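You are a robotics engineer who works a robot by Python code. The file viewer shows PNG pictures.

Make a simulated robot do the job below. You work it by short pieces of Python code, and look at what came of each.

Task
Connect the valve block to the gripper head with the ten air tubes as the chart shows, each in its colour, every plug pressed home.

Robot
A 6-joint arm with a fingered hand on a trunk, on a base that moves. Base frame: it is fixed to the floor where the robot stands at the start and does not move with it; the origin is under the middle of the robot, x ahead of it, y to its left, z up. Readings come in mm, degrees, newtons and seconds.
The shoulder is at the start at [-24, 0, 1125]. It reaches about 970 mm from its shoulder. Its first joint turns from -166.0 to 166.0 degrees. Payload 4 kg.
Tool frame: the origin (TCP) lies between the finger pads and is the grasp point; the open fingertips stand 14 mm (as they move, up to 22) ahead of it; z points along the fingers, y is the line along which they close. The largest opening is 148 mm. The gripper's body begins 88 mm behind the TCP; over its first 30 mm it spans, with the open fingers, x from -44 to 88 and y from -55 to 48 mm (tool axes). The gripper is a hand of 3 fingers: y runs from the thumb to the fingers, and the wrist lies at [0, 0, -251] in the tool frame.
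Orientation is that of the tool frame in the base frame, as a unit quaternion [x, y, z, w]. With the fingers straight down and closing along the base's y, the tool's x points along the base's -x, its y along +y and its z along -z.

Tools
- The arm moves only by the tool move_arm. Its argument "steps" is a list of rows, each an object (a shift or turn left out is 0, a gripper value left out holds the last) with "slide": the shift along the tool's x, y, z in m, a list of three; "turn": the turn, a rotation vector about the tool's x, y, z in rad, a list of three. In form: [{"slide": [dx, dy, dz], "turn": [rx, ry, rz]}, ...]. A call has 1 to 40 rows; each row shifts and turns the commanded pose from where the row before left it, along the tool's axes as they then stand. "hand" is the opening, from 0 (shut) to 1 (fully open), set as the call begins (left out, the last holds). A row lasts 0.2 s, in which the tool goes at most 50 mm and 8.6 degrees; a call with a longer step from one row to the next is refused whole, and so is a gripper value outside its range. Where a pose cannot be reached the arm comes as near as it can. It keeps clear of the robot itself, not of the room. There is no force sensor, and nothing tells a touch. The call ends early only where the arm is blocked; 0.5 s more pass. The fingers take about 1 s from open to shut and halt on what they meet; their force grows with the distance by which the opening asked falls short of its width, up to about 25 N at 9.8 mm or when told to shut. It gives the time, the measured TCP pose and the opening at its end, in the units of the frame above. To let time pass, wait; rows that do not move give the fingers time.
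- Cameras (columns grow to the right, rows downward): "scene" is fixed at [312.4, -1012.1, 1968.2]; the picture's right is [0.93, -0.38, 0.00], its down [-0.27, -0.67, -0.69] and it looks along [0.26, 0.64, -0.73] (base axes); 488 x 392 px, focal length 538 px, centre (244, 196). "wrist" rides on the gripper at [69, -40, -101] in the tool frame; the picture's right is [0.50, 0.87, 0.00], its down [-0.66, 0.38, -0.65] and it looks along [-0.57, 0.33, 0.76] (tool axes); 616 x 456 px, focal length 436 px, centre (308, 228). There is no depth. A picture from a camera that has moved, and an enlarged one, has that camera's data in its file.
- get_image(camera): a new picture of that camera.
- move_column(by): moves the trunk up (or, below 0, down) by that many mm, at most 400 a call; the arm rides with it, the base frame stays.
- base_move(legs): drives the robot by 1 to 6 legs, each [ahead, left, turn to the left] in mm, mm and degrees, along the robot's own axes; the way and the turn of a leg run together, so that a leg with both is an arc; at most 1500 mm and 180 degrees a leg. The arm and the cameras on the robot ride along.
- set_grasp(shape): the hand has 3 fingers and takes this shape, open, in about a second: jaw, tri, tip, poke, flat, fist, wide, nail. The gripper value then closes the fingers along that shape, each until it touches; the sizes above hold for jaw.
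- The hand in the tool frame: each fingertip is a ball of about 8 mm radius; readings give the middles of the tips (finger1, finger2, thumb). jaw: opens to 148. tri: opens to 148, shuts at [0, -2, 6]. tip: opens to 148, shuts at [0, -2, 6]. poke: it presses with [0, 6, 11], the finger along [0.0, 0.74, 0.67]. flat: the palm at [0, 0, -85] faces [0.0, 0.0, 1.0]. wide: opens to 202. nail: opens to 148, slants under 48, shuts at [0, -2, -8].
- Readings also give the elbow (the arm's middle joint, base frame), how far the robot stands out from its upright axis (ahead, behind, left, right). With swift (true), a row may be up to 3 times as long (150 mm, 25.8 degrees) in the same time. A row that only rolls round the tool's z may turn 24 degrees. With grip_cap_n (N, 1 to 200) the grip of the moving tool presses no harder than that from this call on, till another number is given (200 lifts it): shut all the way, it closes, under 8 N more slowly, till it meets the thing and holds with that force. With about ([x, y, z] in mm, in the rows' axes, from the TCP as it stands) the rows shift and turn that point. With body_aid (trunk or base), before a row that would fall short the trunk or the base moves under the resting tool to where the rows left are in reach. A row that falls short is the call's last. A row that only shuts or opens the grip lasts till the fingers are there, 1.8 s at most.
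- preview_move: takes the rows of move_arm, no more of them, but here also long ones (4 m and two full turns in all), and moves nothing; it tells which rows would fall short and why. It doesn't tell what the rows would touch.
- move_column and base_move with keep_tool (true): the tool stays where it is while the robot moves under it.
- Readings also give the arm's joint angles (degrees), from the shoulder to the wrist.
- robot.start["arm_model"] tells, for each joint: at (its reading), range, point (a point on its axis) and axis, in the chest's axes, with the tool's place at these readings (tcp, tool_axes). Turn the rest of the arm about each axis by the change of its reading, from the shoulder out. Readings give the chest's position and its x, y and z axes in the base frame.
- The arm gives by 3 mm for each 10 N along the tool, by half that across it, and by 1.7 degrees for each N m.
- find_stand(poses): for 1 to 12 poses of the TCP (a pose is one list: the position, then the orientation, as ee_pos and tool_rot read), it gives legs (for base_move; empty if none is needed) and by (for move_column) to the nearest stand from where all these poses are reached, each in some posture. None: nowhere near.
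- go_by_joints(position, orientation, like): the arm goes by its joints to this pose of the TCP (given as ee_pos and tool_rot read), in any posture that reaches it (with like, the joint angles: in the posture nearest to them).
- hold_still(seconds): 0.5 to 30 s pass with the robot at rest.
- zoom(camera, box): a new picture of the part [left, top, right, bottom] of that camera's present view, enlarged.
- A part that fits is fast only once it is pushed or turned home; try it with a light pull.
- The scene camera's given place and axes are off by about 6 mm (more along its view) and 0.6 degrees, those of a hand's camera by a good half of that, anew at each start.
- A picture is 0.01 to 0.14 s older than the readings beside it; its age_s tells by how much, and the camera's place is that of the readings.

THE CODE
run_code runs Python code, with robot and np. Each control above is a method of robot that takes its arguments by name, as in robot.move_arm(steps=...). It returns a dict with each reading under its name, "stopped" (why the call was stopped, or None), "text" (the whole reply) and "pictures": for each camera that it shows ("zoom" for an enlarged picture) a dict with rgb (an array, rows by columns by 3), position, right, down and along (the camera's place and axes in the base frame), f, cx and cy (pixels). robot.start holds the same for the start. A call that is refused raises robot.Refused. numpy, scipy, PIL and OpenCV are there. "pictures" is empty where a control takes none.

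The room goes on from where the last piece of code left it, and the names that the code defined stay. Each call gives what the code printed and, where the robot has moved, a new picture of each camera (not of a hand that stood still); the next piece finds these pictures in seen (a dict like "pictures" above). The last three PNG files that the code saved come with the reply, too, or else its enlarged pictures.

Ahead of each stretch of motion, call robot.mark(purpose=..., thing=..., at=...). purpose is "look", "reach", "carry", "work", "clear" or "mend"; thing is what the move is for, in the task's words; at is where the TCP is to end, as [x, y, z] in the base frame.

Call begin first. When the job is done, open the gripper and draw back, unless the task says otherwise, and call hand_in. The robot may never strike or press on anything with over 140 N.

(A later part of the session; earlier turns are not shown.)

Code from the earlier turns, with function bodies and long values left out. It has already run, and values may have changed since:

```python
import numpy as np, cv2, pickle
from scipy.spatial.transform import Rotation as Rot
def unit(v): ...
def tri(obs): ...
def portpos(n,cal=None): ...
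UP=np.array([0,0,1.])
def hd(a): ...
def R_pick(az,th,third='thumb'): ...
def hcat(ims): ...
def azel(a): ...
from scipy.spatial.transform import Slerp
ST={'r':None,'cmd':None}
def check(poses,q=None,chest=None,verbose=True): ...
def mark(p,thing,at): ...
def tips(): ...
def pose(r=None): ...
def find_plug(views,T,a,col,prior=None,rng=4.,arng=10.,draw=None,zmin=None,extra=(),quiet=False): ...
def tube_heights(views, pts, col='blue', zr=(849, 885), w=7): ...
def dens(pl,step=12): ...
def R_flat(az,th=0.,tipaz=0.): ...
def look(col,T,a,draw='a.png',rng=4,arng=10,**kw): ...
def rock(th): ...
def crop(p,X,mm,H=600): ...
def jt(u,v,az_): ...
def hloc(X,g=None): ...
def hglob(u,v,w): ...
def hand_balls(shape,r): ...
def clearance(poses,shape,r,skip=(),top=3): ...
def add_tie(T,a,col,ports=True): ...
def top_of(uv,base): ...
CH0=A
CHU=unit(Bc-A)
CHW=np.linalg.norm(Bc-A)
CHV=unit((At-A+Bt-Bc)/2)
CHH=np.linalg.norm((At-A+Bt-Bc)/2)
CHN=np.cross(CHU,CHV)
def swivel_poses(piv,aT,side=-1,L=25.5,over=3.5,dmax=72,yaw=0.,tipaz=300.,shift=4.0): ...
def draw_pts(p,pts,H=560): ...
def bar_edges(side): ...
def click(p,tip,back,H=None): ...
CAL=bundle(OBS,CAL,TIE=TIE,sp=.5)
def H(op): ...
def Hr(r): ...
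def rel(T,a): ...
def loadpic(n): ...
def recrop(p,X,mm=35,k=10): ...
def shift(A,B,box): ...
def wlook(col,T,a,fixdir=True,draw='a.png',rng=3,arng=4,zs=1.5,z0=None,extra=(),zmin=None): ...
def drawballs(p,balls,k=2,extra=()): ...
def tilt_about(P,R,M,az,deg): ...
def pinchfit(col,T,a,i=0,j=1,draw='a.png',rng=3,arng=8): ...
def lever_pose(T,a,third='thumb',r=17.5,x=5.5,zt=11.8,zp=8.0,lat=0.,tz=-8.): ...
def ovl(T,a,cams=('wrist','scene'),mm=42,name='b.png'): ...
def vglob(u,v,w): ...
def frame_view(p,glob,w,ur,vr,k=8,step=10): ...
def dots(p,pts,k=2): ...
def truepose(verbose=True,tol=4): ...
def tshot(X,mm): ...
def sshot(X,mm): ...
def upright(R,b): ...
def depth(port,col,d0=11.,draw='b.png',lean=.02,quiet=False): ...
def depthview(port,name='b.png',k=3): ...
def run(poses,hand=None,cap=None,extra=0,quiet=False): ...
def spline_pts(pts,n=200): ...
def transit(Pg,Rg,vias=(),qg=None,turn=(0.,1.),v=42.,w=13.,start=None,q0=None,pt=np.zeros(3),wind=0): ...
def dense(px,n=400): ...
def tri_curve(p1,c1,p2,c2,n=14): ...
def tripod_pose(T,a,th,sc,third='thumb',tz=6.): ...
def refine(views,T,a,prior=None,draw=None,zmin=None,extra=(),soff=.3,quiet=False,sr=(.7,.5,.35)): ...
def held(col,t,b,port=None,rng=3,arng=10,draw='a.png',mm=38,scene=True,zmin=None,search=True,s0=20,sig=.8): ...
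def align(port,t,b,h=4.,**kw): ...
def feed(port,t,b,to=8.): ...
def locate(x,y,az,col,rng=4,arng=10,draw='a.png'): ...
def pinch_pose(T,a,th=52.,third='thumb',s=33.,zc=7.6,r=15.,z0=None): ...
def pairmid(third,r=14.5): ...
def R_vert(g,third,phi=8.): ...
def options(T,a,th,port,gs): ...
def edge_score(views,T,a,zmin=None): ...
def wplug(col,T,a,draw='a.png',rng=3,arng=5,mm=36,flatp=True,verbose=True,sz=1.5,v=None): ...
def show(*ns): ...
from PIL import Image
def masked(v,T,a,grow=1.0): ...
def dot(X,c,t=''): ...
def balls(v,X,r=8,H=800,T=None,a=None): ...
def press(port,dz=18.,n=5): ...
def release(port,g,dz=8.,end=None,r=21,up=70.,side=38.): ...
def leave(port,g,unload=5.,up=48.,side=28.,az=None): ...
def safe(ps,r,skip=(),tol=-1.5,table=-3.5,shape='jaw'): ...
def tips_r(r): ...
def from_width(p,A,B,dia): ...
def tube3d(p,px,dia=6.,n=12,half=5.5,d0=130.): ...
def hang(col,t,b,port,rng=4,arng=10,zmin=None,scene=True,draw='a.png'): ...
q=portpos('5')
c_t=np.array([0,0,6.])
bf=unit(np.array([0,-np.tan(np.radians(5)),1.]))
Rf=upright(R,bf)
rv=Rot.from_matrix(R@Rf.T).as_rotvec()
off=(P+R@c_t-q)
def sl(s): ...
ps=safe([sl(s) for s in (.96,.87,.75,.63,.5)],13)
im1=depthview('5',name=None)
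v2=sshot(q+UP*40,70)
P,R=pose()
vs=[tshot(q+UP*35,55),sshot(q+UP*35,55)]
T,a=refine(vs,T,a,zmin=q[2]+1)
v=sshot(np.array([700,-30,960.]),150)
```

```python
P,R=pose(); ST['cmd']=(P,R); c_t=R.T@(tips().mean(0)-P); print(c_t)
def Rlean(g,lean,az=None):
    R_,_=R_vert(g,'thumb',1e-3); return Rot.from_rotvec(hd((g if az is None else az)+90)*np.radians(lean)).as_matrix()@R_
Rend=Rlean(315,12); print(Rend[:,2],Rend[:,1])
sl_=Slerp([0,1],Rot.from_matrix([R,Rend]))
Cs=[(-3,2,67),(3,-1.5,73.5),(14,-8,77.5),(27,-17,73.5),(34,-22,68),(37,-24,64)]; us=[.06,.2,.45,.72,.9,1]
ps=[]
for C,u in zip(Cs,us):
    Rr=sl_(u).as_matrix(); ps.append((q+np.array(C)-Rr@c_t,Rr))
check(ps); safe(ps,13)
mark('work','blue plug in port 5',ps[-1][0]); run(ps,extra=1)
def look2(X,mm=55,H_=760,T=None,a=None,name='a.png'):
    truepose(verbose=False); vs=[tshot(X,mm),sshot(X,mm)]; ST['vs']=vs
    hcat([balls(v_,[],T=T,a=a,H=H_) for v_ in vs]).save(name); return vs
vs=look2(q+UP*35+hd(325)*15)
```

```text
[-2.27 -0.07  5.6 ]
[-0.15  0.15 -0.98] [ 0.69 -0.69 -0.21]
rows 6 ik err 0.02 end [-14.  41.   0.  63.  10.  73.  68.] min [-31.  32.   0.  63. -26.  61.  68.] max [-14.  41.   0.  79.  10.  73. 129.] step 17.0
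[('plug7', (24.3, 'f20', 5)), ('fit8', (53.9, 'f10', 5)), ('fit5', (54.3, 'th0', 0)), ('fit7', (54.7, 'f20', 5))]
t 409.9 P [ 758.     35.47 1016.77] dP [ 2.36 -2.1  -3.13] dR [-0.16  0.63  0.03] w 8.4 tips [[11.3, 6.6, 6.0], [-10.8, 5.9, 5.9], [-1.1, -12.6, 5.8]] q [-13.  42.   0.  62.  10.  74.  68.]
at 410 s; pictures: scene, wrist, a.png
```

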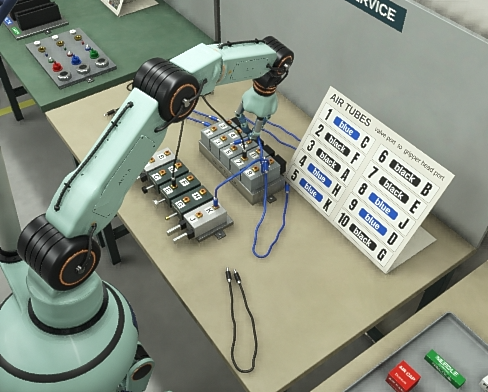

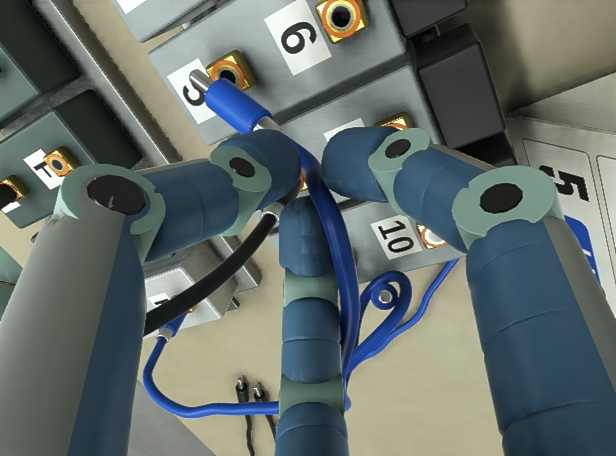

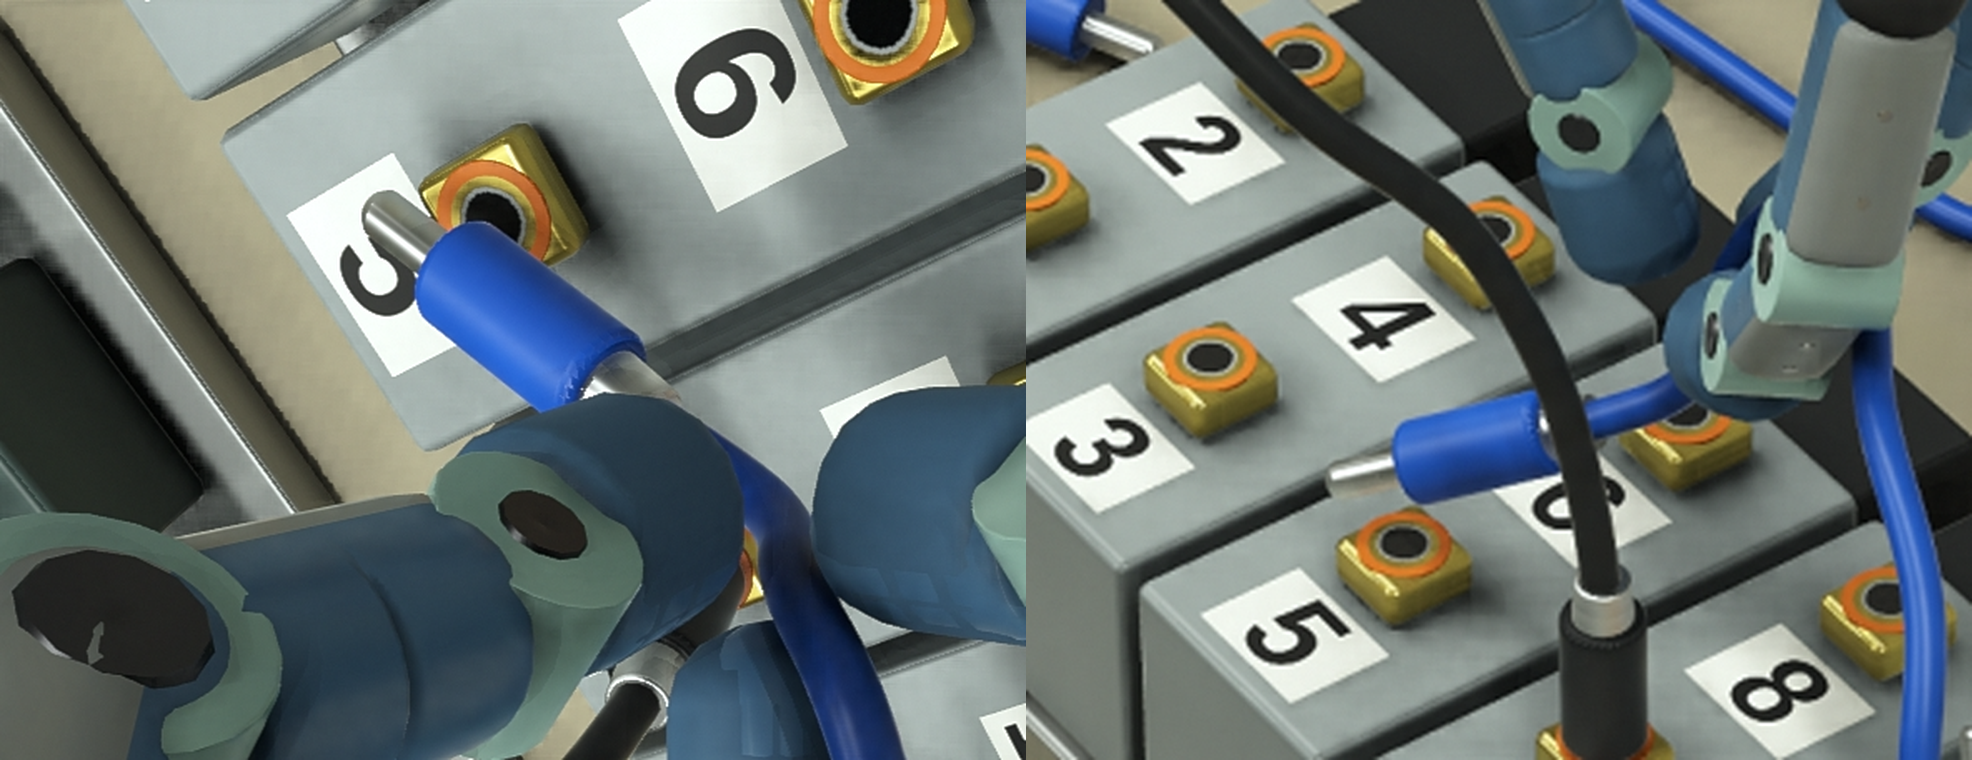

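```python
def pick2(vs,pts,H_=760):
    out=[]
    k0=vs[0]['rgb'].shape[0]/H_; k1=vs[1]['rgb'].shape[0]/H_; w0=int(vs[0]['rgb'].shape[1]/k0)
    for (u0,v0),(u1,v1) in pts:
        X,e=tri([(vs[0],u0*k0,v0*k0),(vs[1],(u1-w0)*k1,v1*k1)])[:2]; out.append(X); print(X,np.round(e,2))
    return out
A,B=pick2(vs,[((375,208),(1330,482)),((610,375),(1545,432))])
a=unit(A-B); T=A; P,R=pose()
T,a=find_plug(vs,T,a,'blue',rng=3,arng=8,quiet=True); T,a=refine(vs,T,a,draw='a.png')
print(T-q,azel(a),'t',R.T@(T-P),R.T@a,'ferrule end',T-a*45-q,'tool',R.T@(T-a*45-P)); print(tips()-q, tips().mean(0)-q); print(R)
v=sshot(np.array([720,-40,960.]),170); Image.fromarray(v['rgb']).resize((1000,1000),Image.LANCZOS).save('c.png'); Image.fromarray(ST['w']['rgb']).resize((1232,912),Image.LANCZOS).save('b.png')
```

```text
[707.16  67.15 960.25] [0.12 0.12]
[734.73  48.22 976.48] [0.55 0.55]
refined [707.38  66.97 960.  ] (144.0, -27.3) n 286 inl 205 med 0.08 off [-0.04 -0.31] sd [0.11 0.06 0.21]
[-8.79  6.13  9.56] (144.0, -27.3) t [-13.77 -44.18  67.41] [-0.13 -0.76  0.64] ferrule end [ 23.56 -17.38  30.2 ] tool [ -7.71 -10.02  38.75]
[[ 53.6  -20.19  58.47]
 [ 37.51 -35.35  58.92]
 [ 31.63 -15.7   62.88]] [ 40.92 -23.75  60.09]
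[[ 0.71  0.69 -0.16]
 [ 0.71 -0.69  0.15]
 [-0.01 -0.21 -0.98]]
at 410 s; pictures: a.png, c.png, b.png
```

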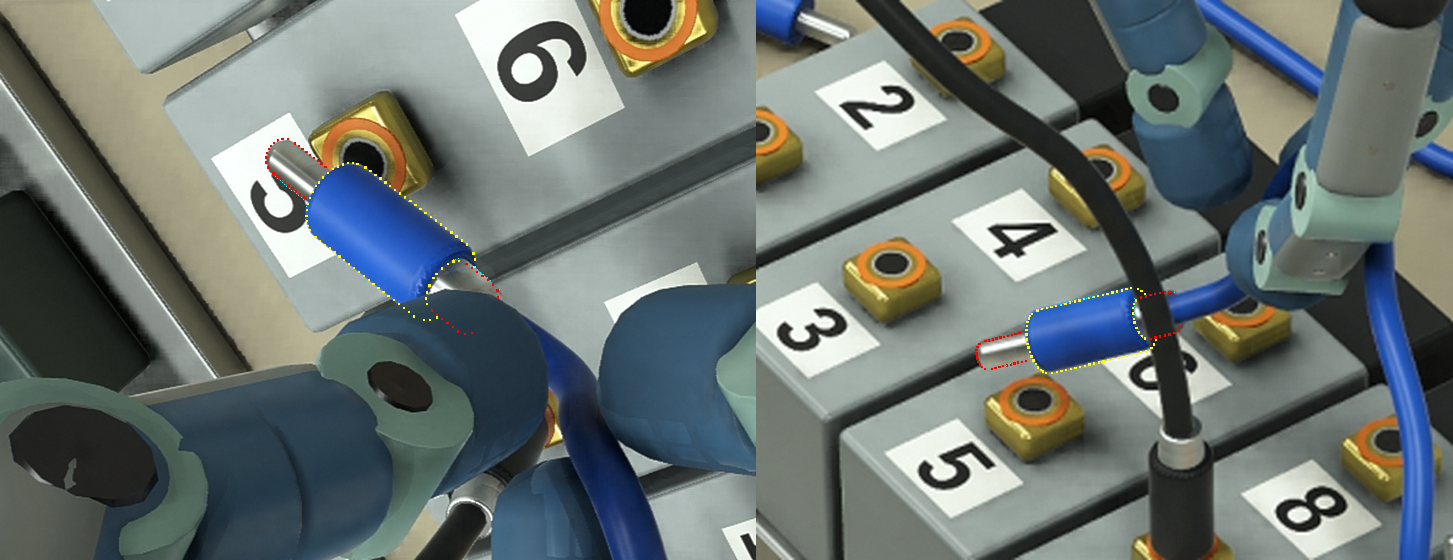

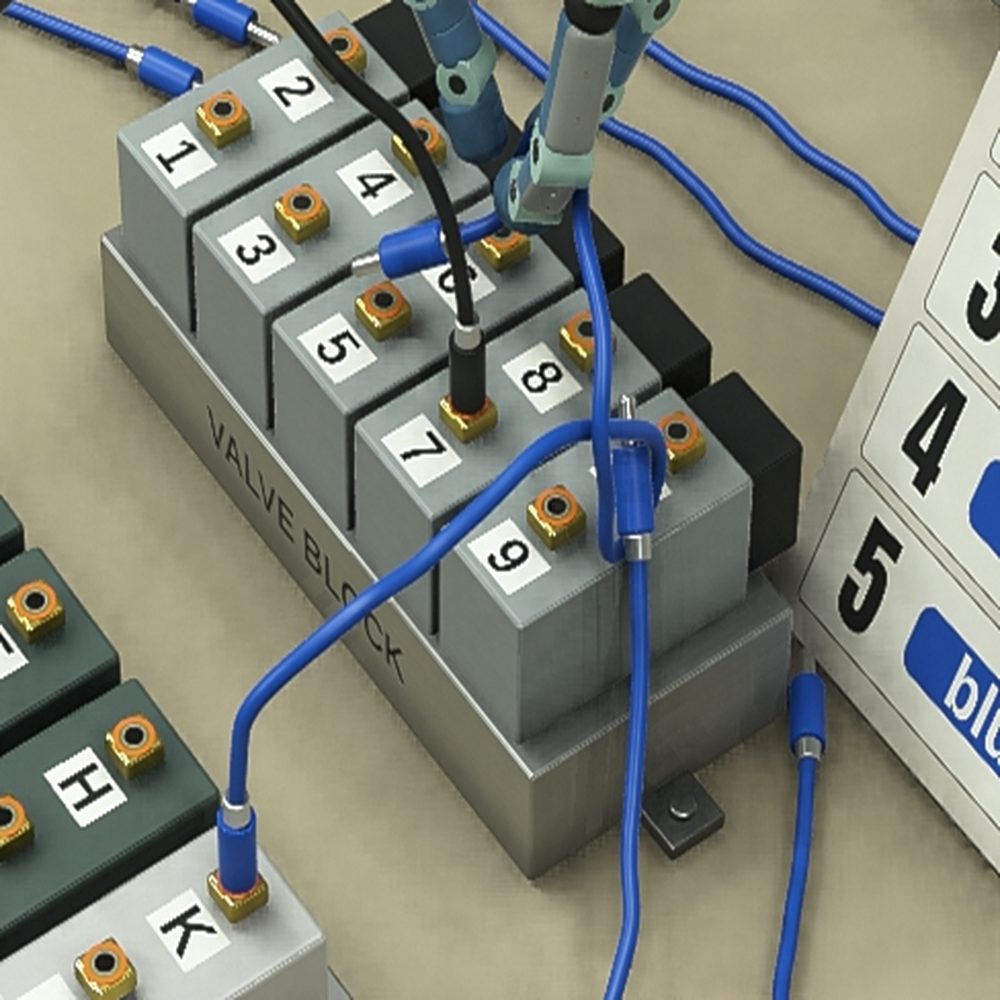

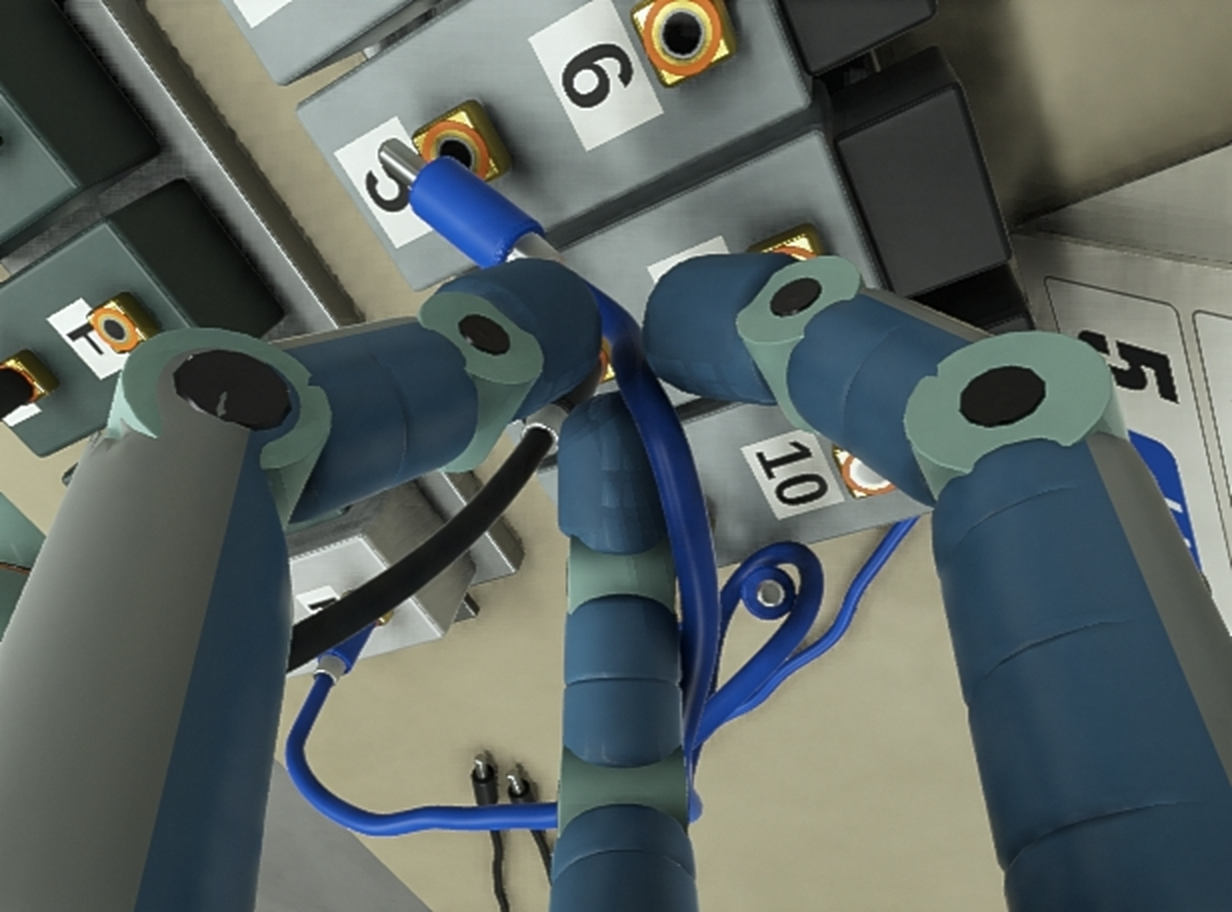

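```python
k=v['rgb'].shape[1]/1000; w=ST['cam']
def t2(pw,ps_):
    X,e=tri([(w,pw[0]/2,pw[1]/2),(v,ps_[0]*k,ps_[1]*k)])[:2]; return X.round(1),np.round(e[0],1),hloc(X,CAL['V']).round()
print('B2a tip',t2((770,594),(628,400)))
print('loop bottom',t2((790,550),(630,555)))
c1=np.array([(610,300),(640,380),(675,470),(697,560),(703,640),(695,720),(690,760)])/2
c2=np.array([(570,150),(580,200),(590,270),(602,350),(603,420),(602,500),(610,555),(640,550),(660,480),(650,435),(600,425),(540,440),(480,500),(400,580),(300,660),(245,720),(237,800)])*k
for o in tri_curve(w,c1,v,c2,n=10): print([x.tolist() for x in o])
print(CH0,CHU,CHV,CHN,CHW,CHH)
```

```text
B2a tip (array([762. , -55.9, 960.2]), np.float64(1.5), array([  -9., -124.,  111.]))
loop bottom (array([757.9, -81.5, 911.5]), np.float64(5.8), array([ -19., -148.,   62.]))
[[716.0, -9.0, 871.0]]
[[724.0, -17.0, 892.0]]
[[731.0, -24.0, 911.0]]
[[738.0, -31.0, 927.0]]
[[742.0, -40.0, 938.0]]
[[744.0, -50.0, 948.0]]
[[761.0, -9.0, 1012.0], [745.0, -60.0, 958.0]]
[[755.0, -34.0, 1001.0], [741.0, -81.0, 957.0], [735.0, -101.0, 938.0], [744.0, -70.0, 967.0]]
[[750.0, -52.0, 999.0], [745.0, -70.0, 985.0], [732.0, -112.0, 949.0], [742.0, -79.0, 977.0]]
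[[729.0, -122.0, 960.0], [739.0, -88.0, 986.0]]
[860.71 -22.82 849.  ] [ 0.19 -0.98  0.  ] [0.39 0.07 0.92] [-0.9  -0.17  0.4 ] 408.93579154711904 307.9188275958994
at 410 s; pictures: none, as the robot has not moved
```

```python
P,R=pose(); ST['cmd']=(P,R); c_t=np.array([0,0,6.])
Rg=R_pick(88,68,'thumb'); Cg=np.array([780,70,1012.])
ps=transit(Cg-Rg@c_t,Rg,[np.array([768,45,1016.])],pt=c_t,w=8,v=10)
safe(ps,13)
mark('mend','blue tube 5-K',ps[-1][0]); run(ps,extra=1)
truepose()
v=sshot(np.array([750,0,980.]),190); Image.fromarray(v['rgb']).resize((1000,1000),Image.LANCZOS).save('c.png'); Image.fromarray(ST['w']['rgb']).resize((1232,912),Image.LANCZOS).save('b.png')
```

```text
transit rows 13 roll 41.0 end [ 2. 42.  0. 90. 85. 65. 45.] min [-13.  36.   0.  62.  10.  57.  45.] max [ 2. 42.  0. 90. 85. 74. 68.] step 8.0
[('plug7', (12.4, 'f22', 12)), ('fit6', (44.6, 'f20', 12)), ('fit7', (46.6, 'f22', 12)), ('fit8', (49.6, 'f21', 12))]
t 413.4 P [ 779.45   65.39 1013.73] dP [-0.35  0.95 -0.52] dR [ 0.13 -0.11  0.35] w 8.4 tips [[10.5, 7.3, 6.0], [-10.8, 5.9, 5.9], [-1.1, -12.6, 5.8]] q [ 1. 42.  0. 90. 85. 65. 45.]
ports ['5'] shift [0.07 0.47 0.21] rot [ 0.02  0.   -0.01] res 0.01
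at 414 s; pictures: scene, wrist, c.png, b.png
```

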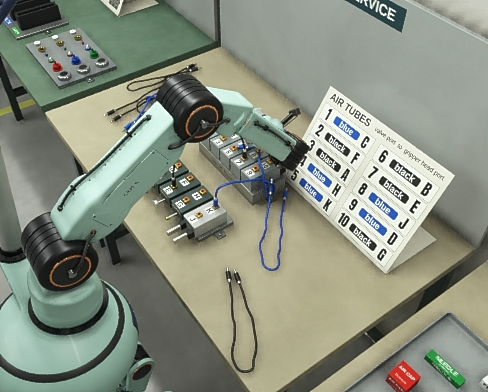

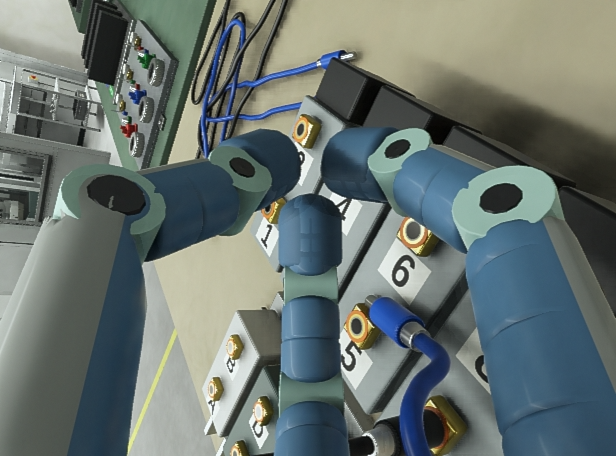

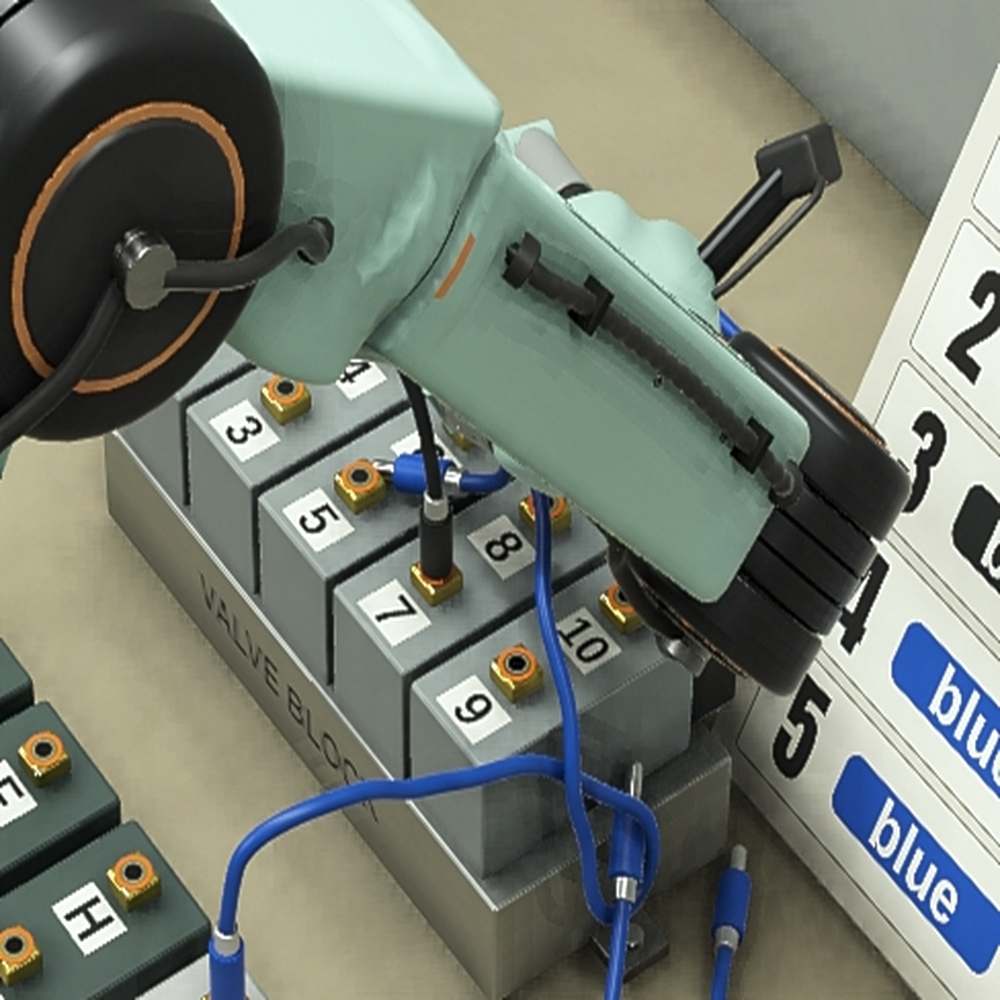

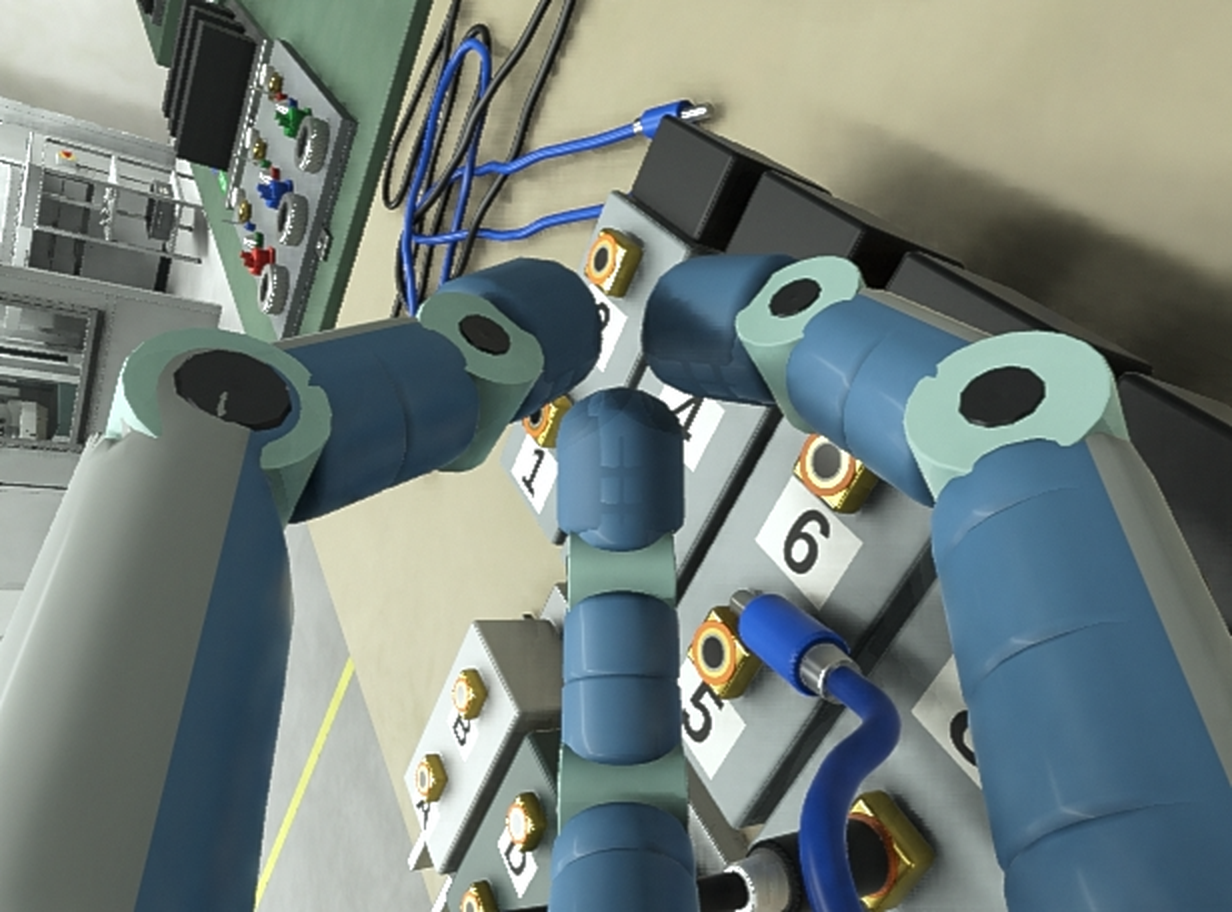

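```python
k=v['rgb'].shape[1]/1000; w=ST['cam']
A=t2((742,603),(378,467)); B=t2((838,680),(458,483)); print(A,B)
a=unit(A[0]-B[0]); T=A[0]; X=T-a*25
vs=[tshot(X,50),sshot(X,50)]
T,a=find_plug(vs,T,a,'blue',rng=3,arng=10,quiet=True); T,a=refine(vs,T,a,draw='a.png')
print(hloc(T,CAL['V']),azel(a),hloc(T-a*45,CAL['V']))
c1=np.array([(838,680),(865,700),(882,725),(870,755),(840,785),(825,830),(828,880),(840,910)])/2
c2=np.array([(458,483),(480,485),(500,478),(520,470),(538,480),(543,520),(543,600),(555,660),(570,730),(575,800),(590,880),(605,915)])*k
for o in tri_curve(w,c1,v,c2,n=10): print([hloc(x,CAL['V']).round().tolist() for x in o])
```

```text
(array([716.9,  65.3, 919.5]), np.float64(15.5), array([-24.,   4.,  70.])) (array([737.4,  33.2, 928.1]), np.float64(13.8), array([-12., -32.,  79.]))
refined [715.08  59.91 913.6 ] (129.2, -22.6) n 103 inl 63 med 0.103 off [-0.08 -0.13] sd [0.22 0.16 0.28]
[-27.27  -0.64  64.4 ] (129.2, -22.6) [ -9.36 -38.12  81.7 ]
[]
[]
[]
[]
[]
[]
[]
[]
[]
[]
at 414 s; pictures: a.png
```

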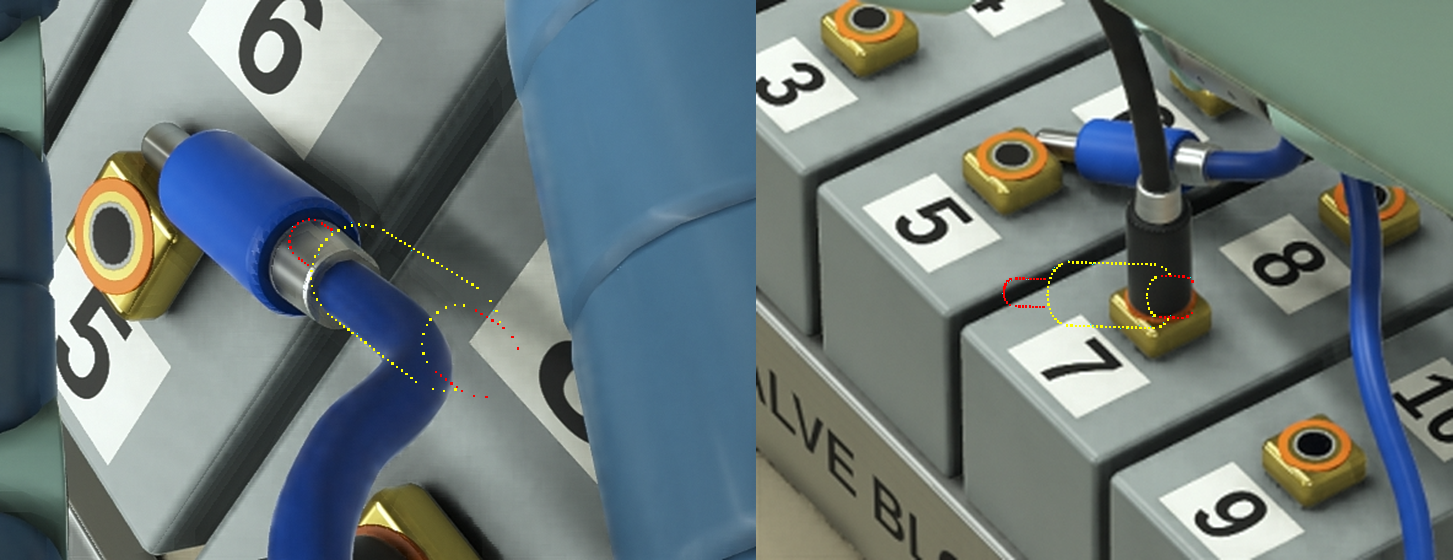

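```python
A,B=pick2(vs,[((163,140),(1040,141)),((345,290),(1207,162))],560)
a=unit(A-B); T=A; print(np.linalg.norm(A-B))
T,a=find_plug(vs,T,a,'blue',rng=3,arng=10,quiet=True); T,a=refine(vs,T,a,draw='a.png')
print(hloc(T,CAL['V']),azel(a),hloc(T-a*45,CAL['V']))
kk=np.array([v['rgb'].shape[1],v['rgb'].shape[0]])/1000
c2=np.array([(458,483),(480,485),(500,478),(520,470),(538,480),(543,520),(543,600),(555,660),(570,730),(575,800),(590,880),(605,915)])*kk
for o in tri_curve(w,c1,v,c2,n=10): print([hloc(x,CAL['V']).round().tolist() for x in o])
print(tips(),hloc(tips(),CAL['V']))
```

```text
[725.52  68.77 944.44] [0.13 0.13]
[748.88  34.25 958.94] [0.81 0.81]
44.133273005223884
refined [724.82  68.85 944.75] (125.2, -18.2) n 273 inl 186 med 0.089 off [0.16 0.18] sd [0.18 0.12 0.22]
[-15.7    5.74  95.55] (125.2, -18.2) [  0.02 -34.01 109.61]
[[-0.0, -33.0, 109.0]]
[[2.0, -41.0, 112.0]]
[[7.0, -49.0, 120.0]]
[[5.0, -53.0, 124.0]]
[[-1.0, -52.0, 124.0]]
[[-5.0, -52.0, 125.0]]
[[-7.0, -56.0, 129.0]]
[[-8.0, -60.0, 133.0]]
[[-7.0, -64.0, 137.0]]
[[-3.0, -70.0, 142.0]]
[[ 790.12   68.41 1004.95]
 [ 768.84   69.45 1006.25]
 [ 778.7    75.96 1023.48]] [[ 47.66 -10.09 155.75]
 [ 27.22  -4.06 157.05]
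 [ 38.34  -0.06 174.28]]
at 414 s; pictures: a.png
```

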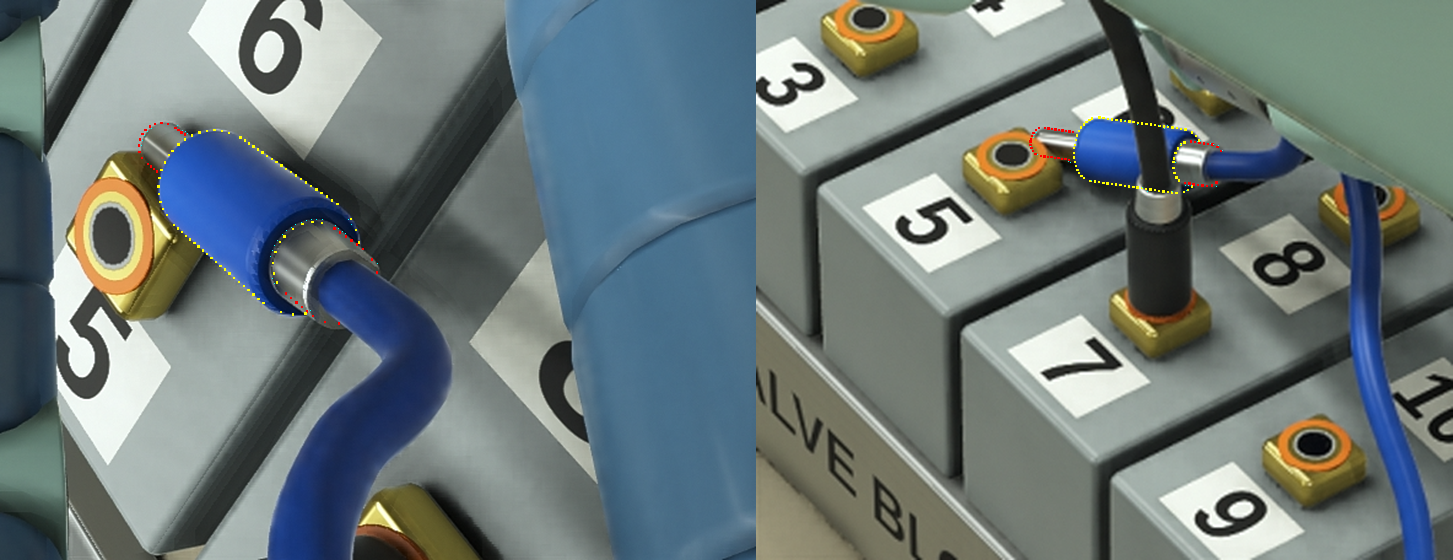

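```python
open('lib34.py','w').write('''
def R_gen(az,th,roll,third='thumb'): return R_pick(az,th,third)@Rot.from_rotvec([0,0,np.radians(roll)]).as_matrix()
def fballs(r):
    B=[b_ for b_ in hand_balls('jaw',r)]; return np.array([b_[1] for b_ in B]),np.array([b_[2] for b_ in B]),[b_[0] for b_ in B]
def plug_pts(T,a,tube=()):
    s_=np.r_[0,5,10,np.arange(15,38,3.),37.5,40,43,45]; X=T-a*s_[:,None]; r_=np.where(s_<14,3,np.where(s_<38,6.5,4.2))
    if len(tube):
        C=dense3(np.array([T-a*45]+list(tube))); X=np.r_[X,C]; r_=np.r_[r_,np.full(len(C),3.)]
    return X,r_
def dense3(C,step=3.):
    L=np.r_[0,np.cumsum(np.linalg.norm(np.diff(C,axis=0),axis=1))]; u=np.arange(0,L[-1],step); return np.array([np.interp(u,L,C[:,i]) for i in range(3)]).T
def plug_clear(poses,r,X,rx):
    C,rad,nm=fballs(r); rad=rad.copy(); best=1e9
    for i in range(len(C)):
        if nm[i].endswith('0'): rad[i]-=1.5
    for P,R in poses:
        d=np.linalg.norm((P+C@R.T)[:,None]-X[None],axis=2)-rad[:,None]-rx[None]; best=min(best,d.min())
    return best
'''); exec(open('lib34.py').read())
tube=[vglob(*p) for p in [(3,-42,113),(6,-49,120),(0,-54,127),(-5,-60,134),(-4,-72,141),(-2,-95,138),(0,-120,120)]]
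X_,rx=plug_pts(T,a,tube); res=[]
for az in range(120,186,8):
  for th in range(25,61,7):
    for roll in range(-40,41,10):
        R_=R_gen(az,th,roll); P_=T-a*40.8-R_@[0,0,6.]
        phi=np.degrees(np.arccos(R_[:,2]@a))
        if phi>45: continue
        c=clearance([(P_,R_)],'jaw',16.5,top=1)[0]
        if c[1][0]<-1: continue
        pc=plug_clear([(P_+UP*z_,R_) for z_ in (0,5,10,16,24)],16.5,X_,rx)
        res.append((round(phi),az,th,roll,c,round(pc,1),(R_.T@a).round(2)))
res.sort(key=lambda r:r[0])
for r_ in res[:40]: print(r_)
```

```text
(36, 144, 39, 0, ('fit7', (-0.9, 'f20', 0)), np.float64(-13.0), array([ 0.31, -0.5 ,  0.81]))
(39, 152, 39, 0, ('valve', (-0.6, 'f10', 0)), np.float64(-10.2), array([ 0.43, -0.46,  0.78]))
(42, 144, 32, 0, ('fit7', (-0.3, 'f20', 0)), np.float64(-12.5), array([ 0.31, -0.6 ,  0.74]))
(43, 160, 39, 0, ('valve', (-0.6, 'f10', 0)), np.float64(-8.6), array([ 0.54, -0.41,  0.73]))
(44, 152, 32, 0, ('valve', (0.4, 'f10', 0)), np.float64(-9.3), array([ 0.43, -0.55,  0.71]))
at 414 s; pictures: none, as the robot has not moved
```

```python
ST['cmd']=pose(); Rg=R_gen(140,45,0); Pg=T-a*40.8-Rg@[0,0,6.]+UP*52+hd(20)*8
ps=safe(transit(Pg,Rg,w=9,v=10),17)
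mark('reach','blue plug of tube 5-K',Pg); run(ps,hand=Hr(17),cap=200,extra=1)
vs=look2(T-a*55+UP*8,70,T=T,a=a)
```

```text
transit rows 9 roll -30.0 end [ -4.  59.   0.  38.  37. 101.  56.] min [-4. 42.  0. 38. 37. 65. 45.] max [  1.  59.   0.  90.  85. 101.  56.] step 9.0
[('plug7', (10.1, 'f22', 0)), ('fit6', (41.8, 'f20', 1)), ('fit7', (44.7, 'f20', 8)), ('fit8', (44.8, 'f20', 5))]
t 415.8 P [ 758.26   36.1  1014.35] dP [ 0.32 -1.09  0.61] dR [-0.26  0.17 -0.37] w 17.6 tips [[14.8, 9.7, 6.2], [-14.8, 8.1, 6.5], [-0.8, -16.3, 6.3]] q [ -4.  60.   0.  36.  37. 102.  57.]
at 416 s; pictures: scene, wrist, a.png
```

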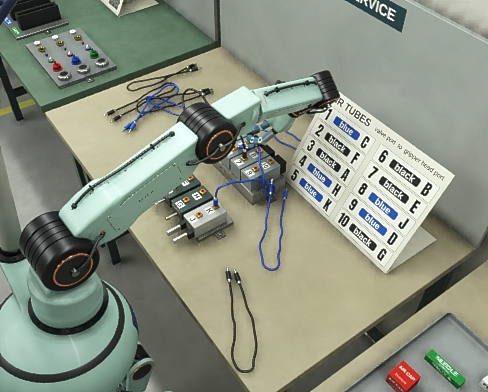

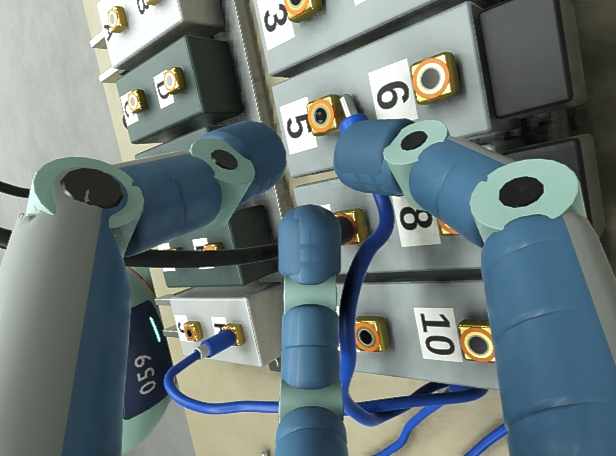

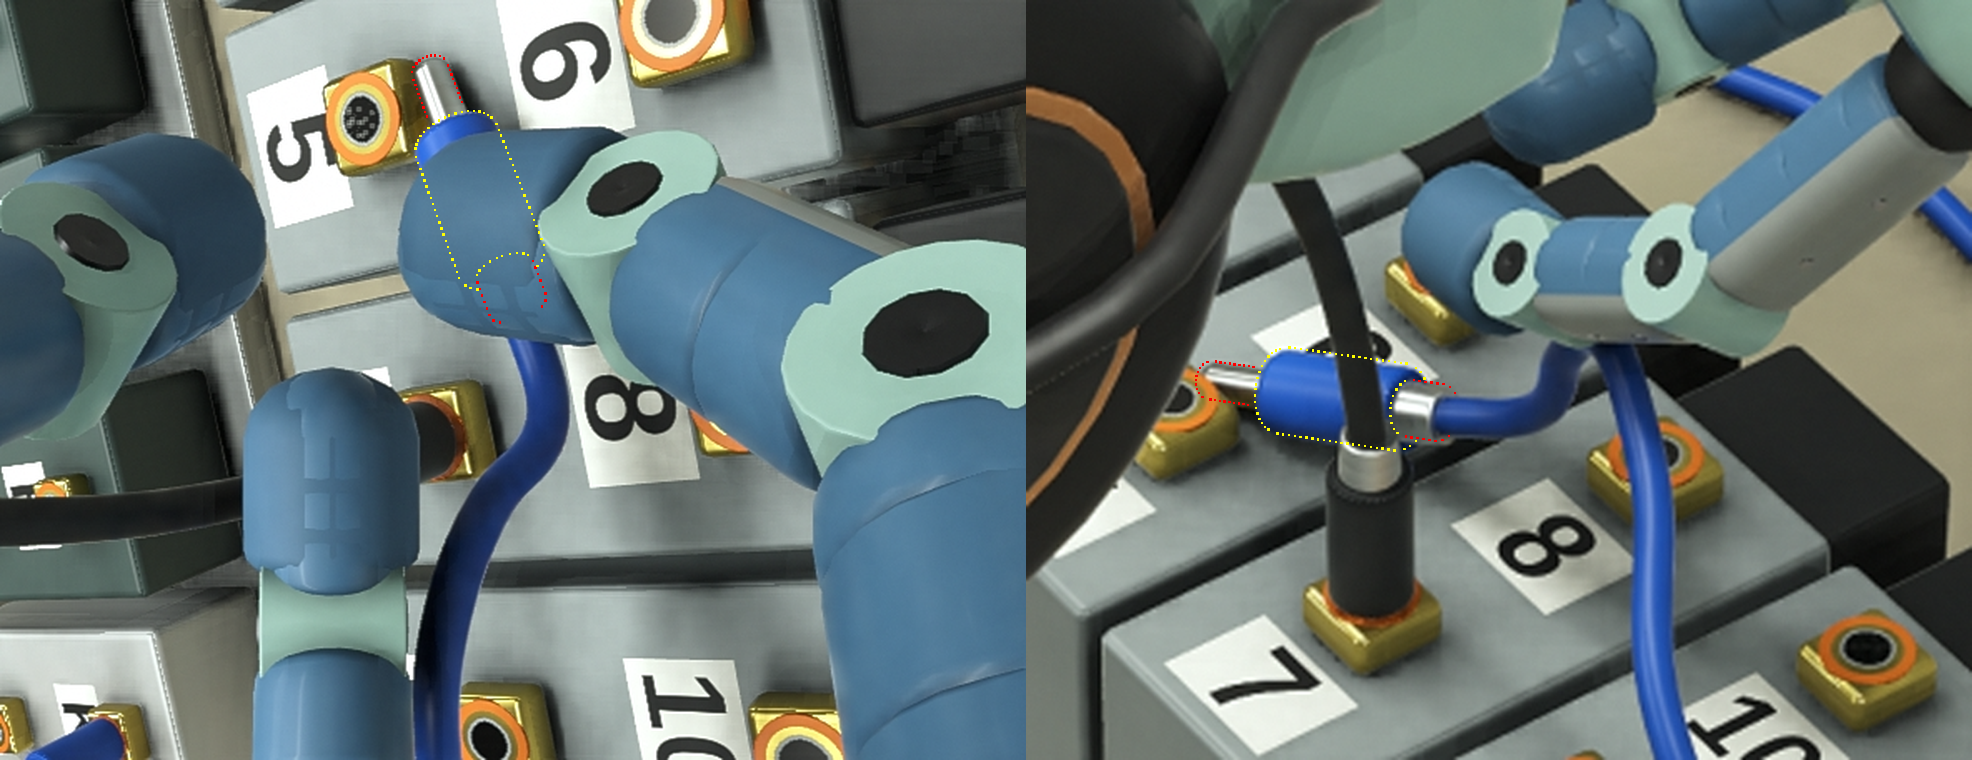

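```python
k0=vs[0]['rgb'].shape[0]/760; k1=vs[1]['rgb'].shape[0]/760; w0=int(vs[0]['rgb'].shape[1]/k0)
cw=np.array([(530,340),(545,400),(540,445),(510,485),(475,530),(450,590),(437,660),(437,760)])*k0
cs=(np.array([(1440,415),(1490,418),(1535,412),(1560,390),(1572,350),(1590,325),(1610,335),(1630,390),(1648,460),(1653,560),(1653,640),(1675,760)])-[w0,0])*k1
for o in tri_curve(vs[0],cw,vs[1],cs,n=16): print([hloc(x,CAL['V']).round().tolist() for x in o])
print()
for o in tri_curve(vs[0],cw,w,c1,n=16): print([hloc(x,CAL['V']).round().tolist() for x in o])
print(hloc(tips(),CAL['V']))
v=sshot(np.array([750,0,960.]),170); Image.fromarray(v['rgb']).resize((1245,1000),Image.LANCZOS).save('c.png'); Image.fromarray(ST['w']['rgb']).resize((1232,912),Image.LANCZOS).save('b.png')
```

```text
[[2.0, -38.0, 112.0]]
[[4.0, -42.0, 113.0]]
[[5.0, -46.0, 116.0]]
[[6.0, -50.0, 119.0]]
[[5.0, -53.0, 123.0]]
[[4.0, -55.0, 126.0]]
[[1.0, -58.0, 128.0]]
[[-1.0, -61.0, 131.0]]
[[-0.0, -63.0, 135.0], [2.0, -62.0, 138.0], [5.0, -61.0, 143.0]]
[[5.0, -64.0, 146.0]]
[[4.0, -67.0, 148.0]]
[[3.0, -70.0, 149.0]]
[[2.0, -74.0, 150.0]]
[[0.0, -77.0, 149.0]]
[[-2.0, -82.0, 147.0]]
[[-3.0, -87.0, 146.0]]

[[2.0, -38.0, 111.0], [-5.0, -39.0, 100.0]]
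[[5.0, -42.0, 115.0], [2.0, -43.0, 110.0]]
[[10.0, -46.0, 125.0], [5.0, -46.0, 116.0]]
[[6.0, -50.0, 120.0]]
[[6.0, -53.0, 125.0]]
[[6.0, -55.0, 129.0]]
[[5.0, -57.0, 134.0]]
[[5.0, -59.0, 139.0]]
[[4.0, -61.0, 142.0]]
[[5.0, -64.0, 145.0]]
[[4.0, -67.0, 148.0]]
[[3.0, -70.0, 149.0]]
[]
[]
[]
[]
[[ 22.03 -26.26 152.94]
 [ -2.7  -42.56 154.  ]
 [ -1.36 -20.44 171.33]]
at 416 s; pictures: c.png, b.png
```

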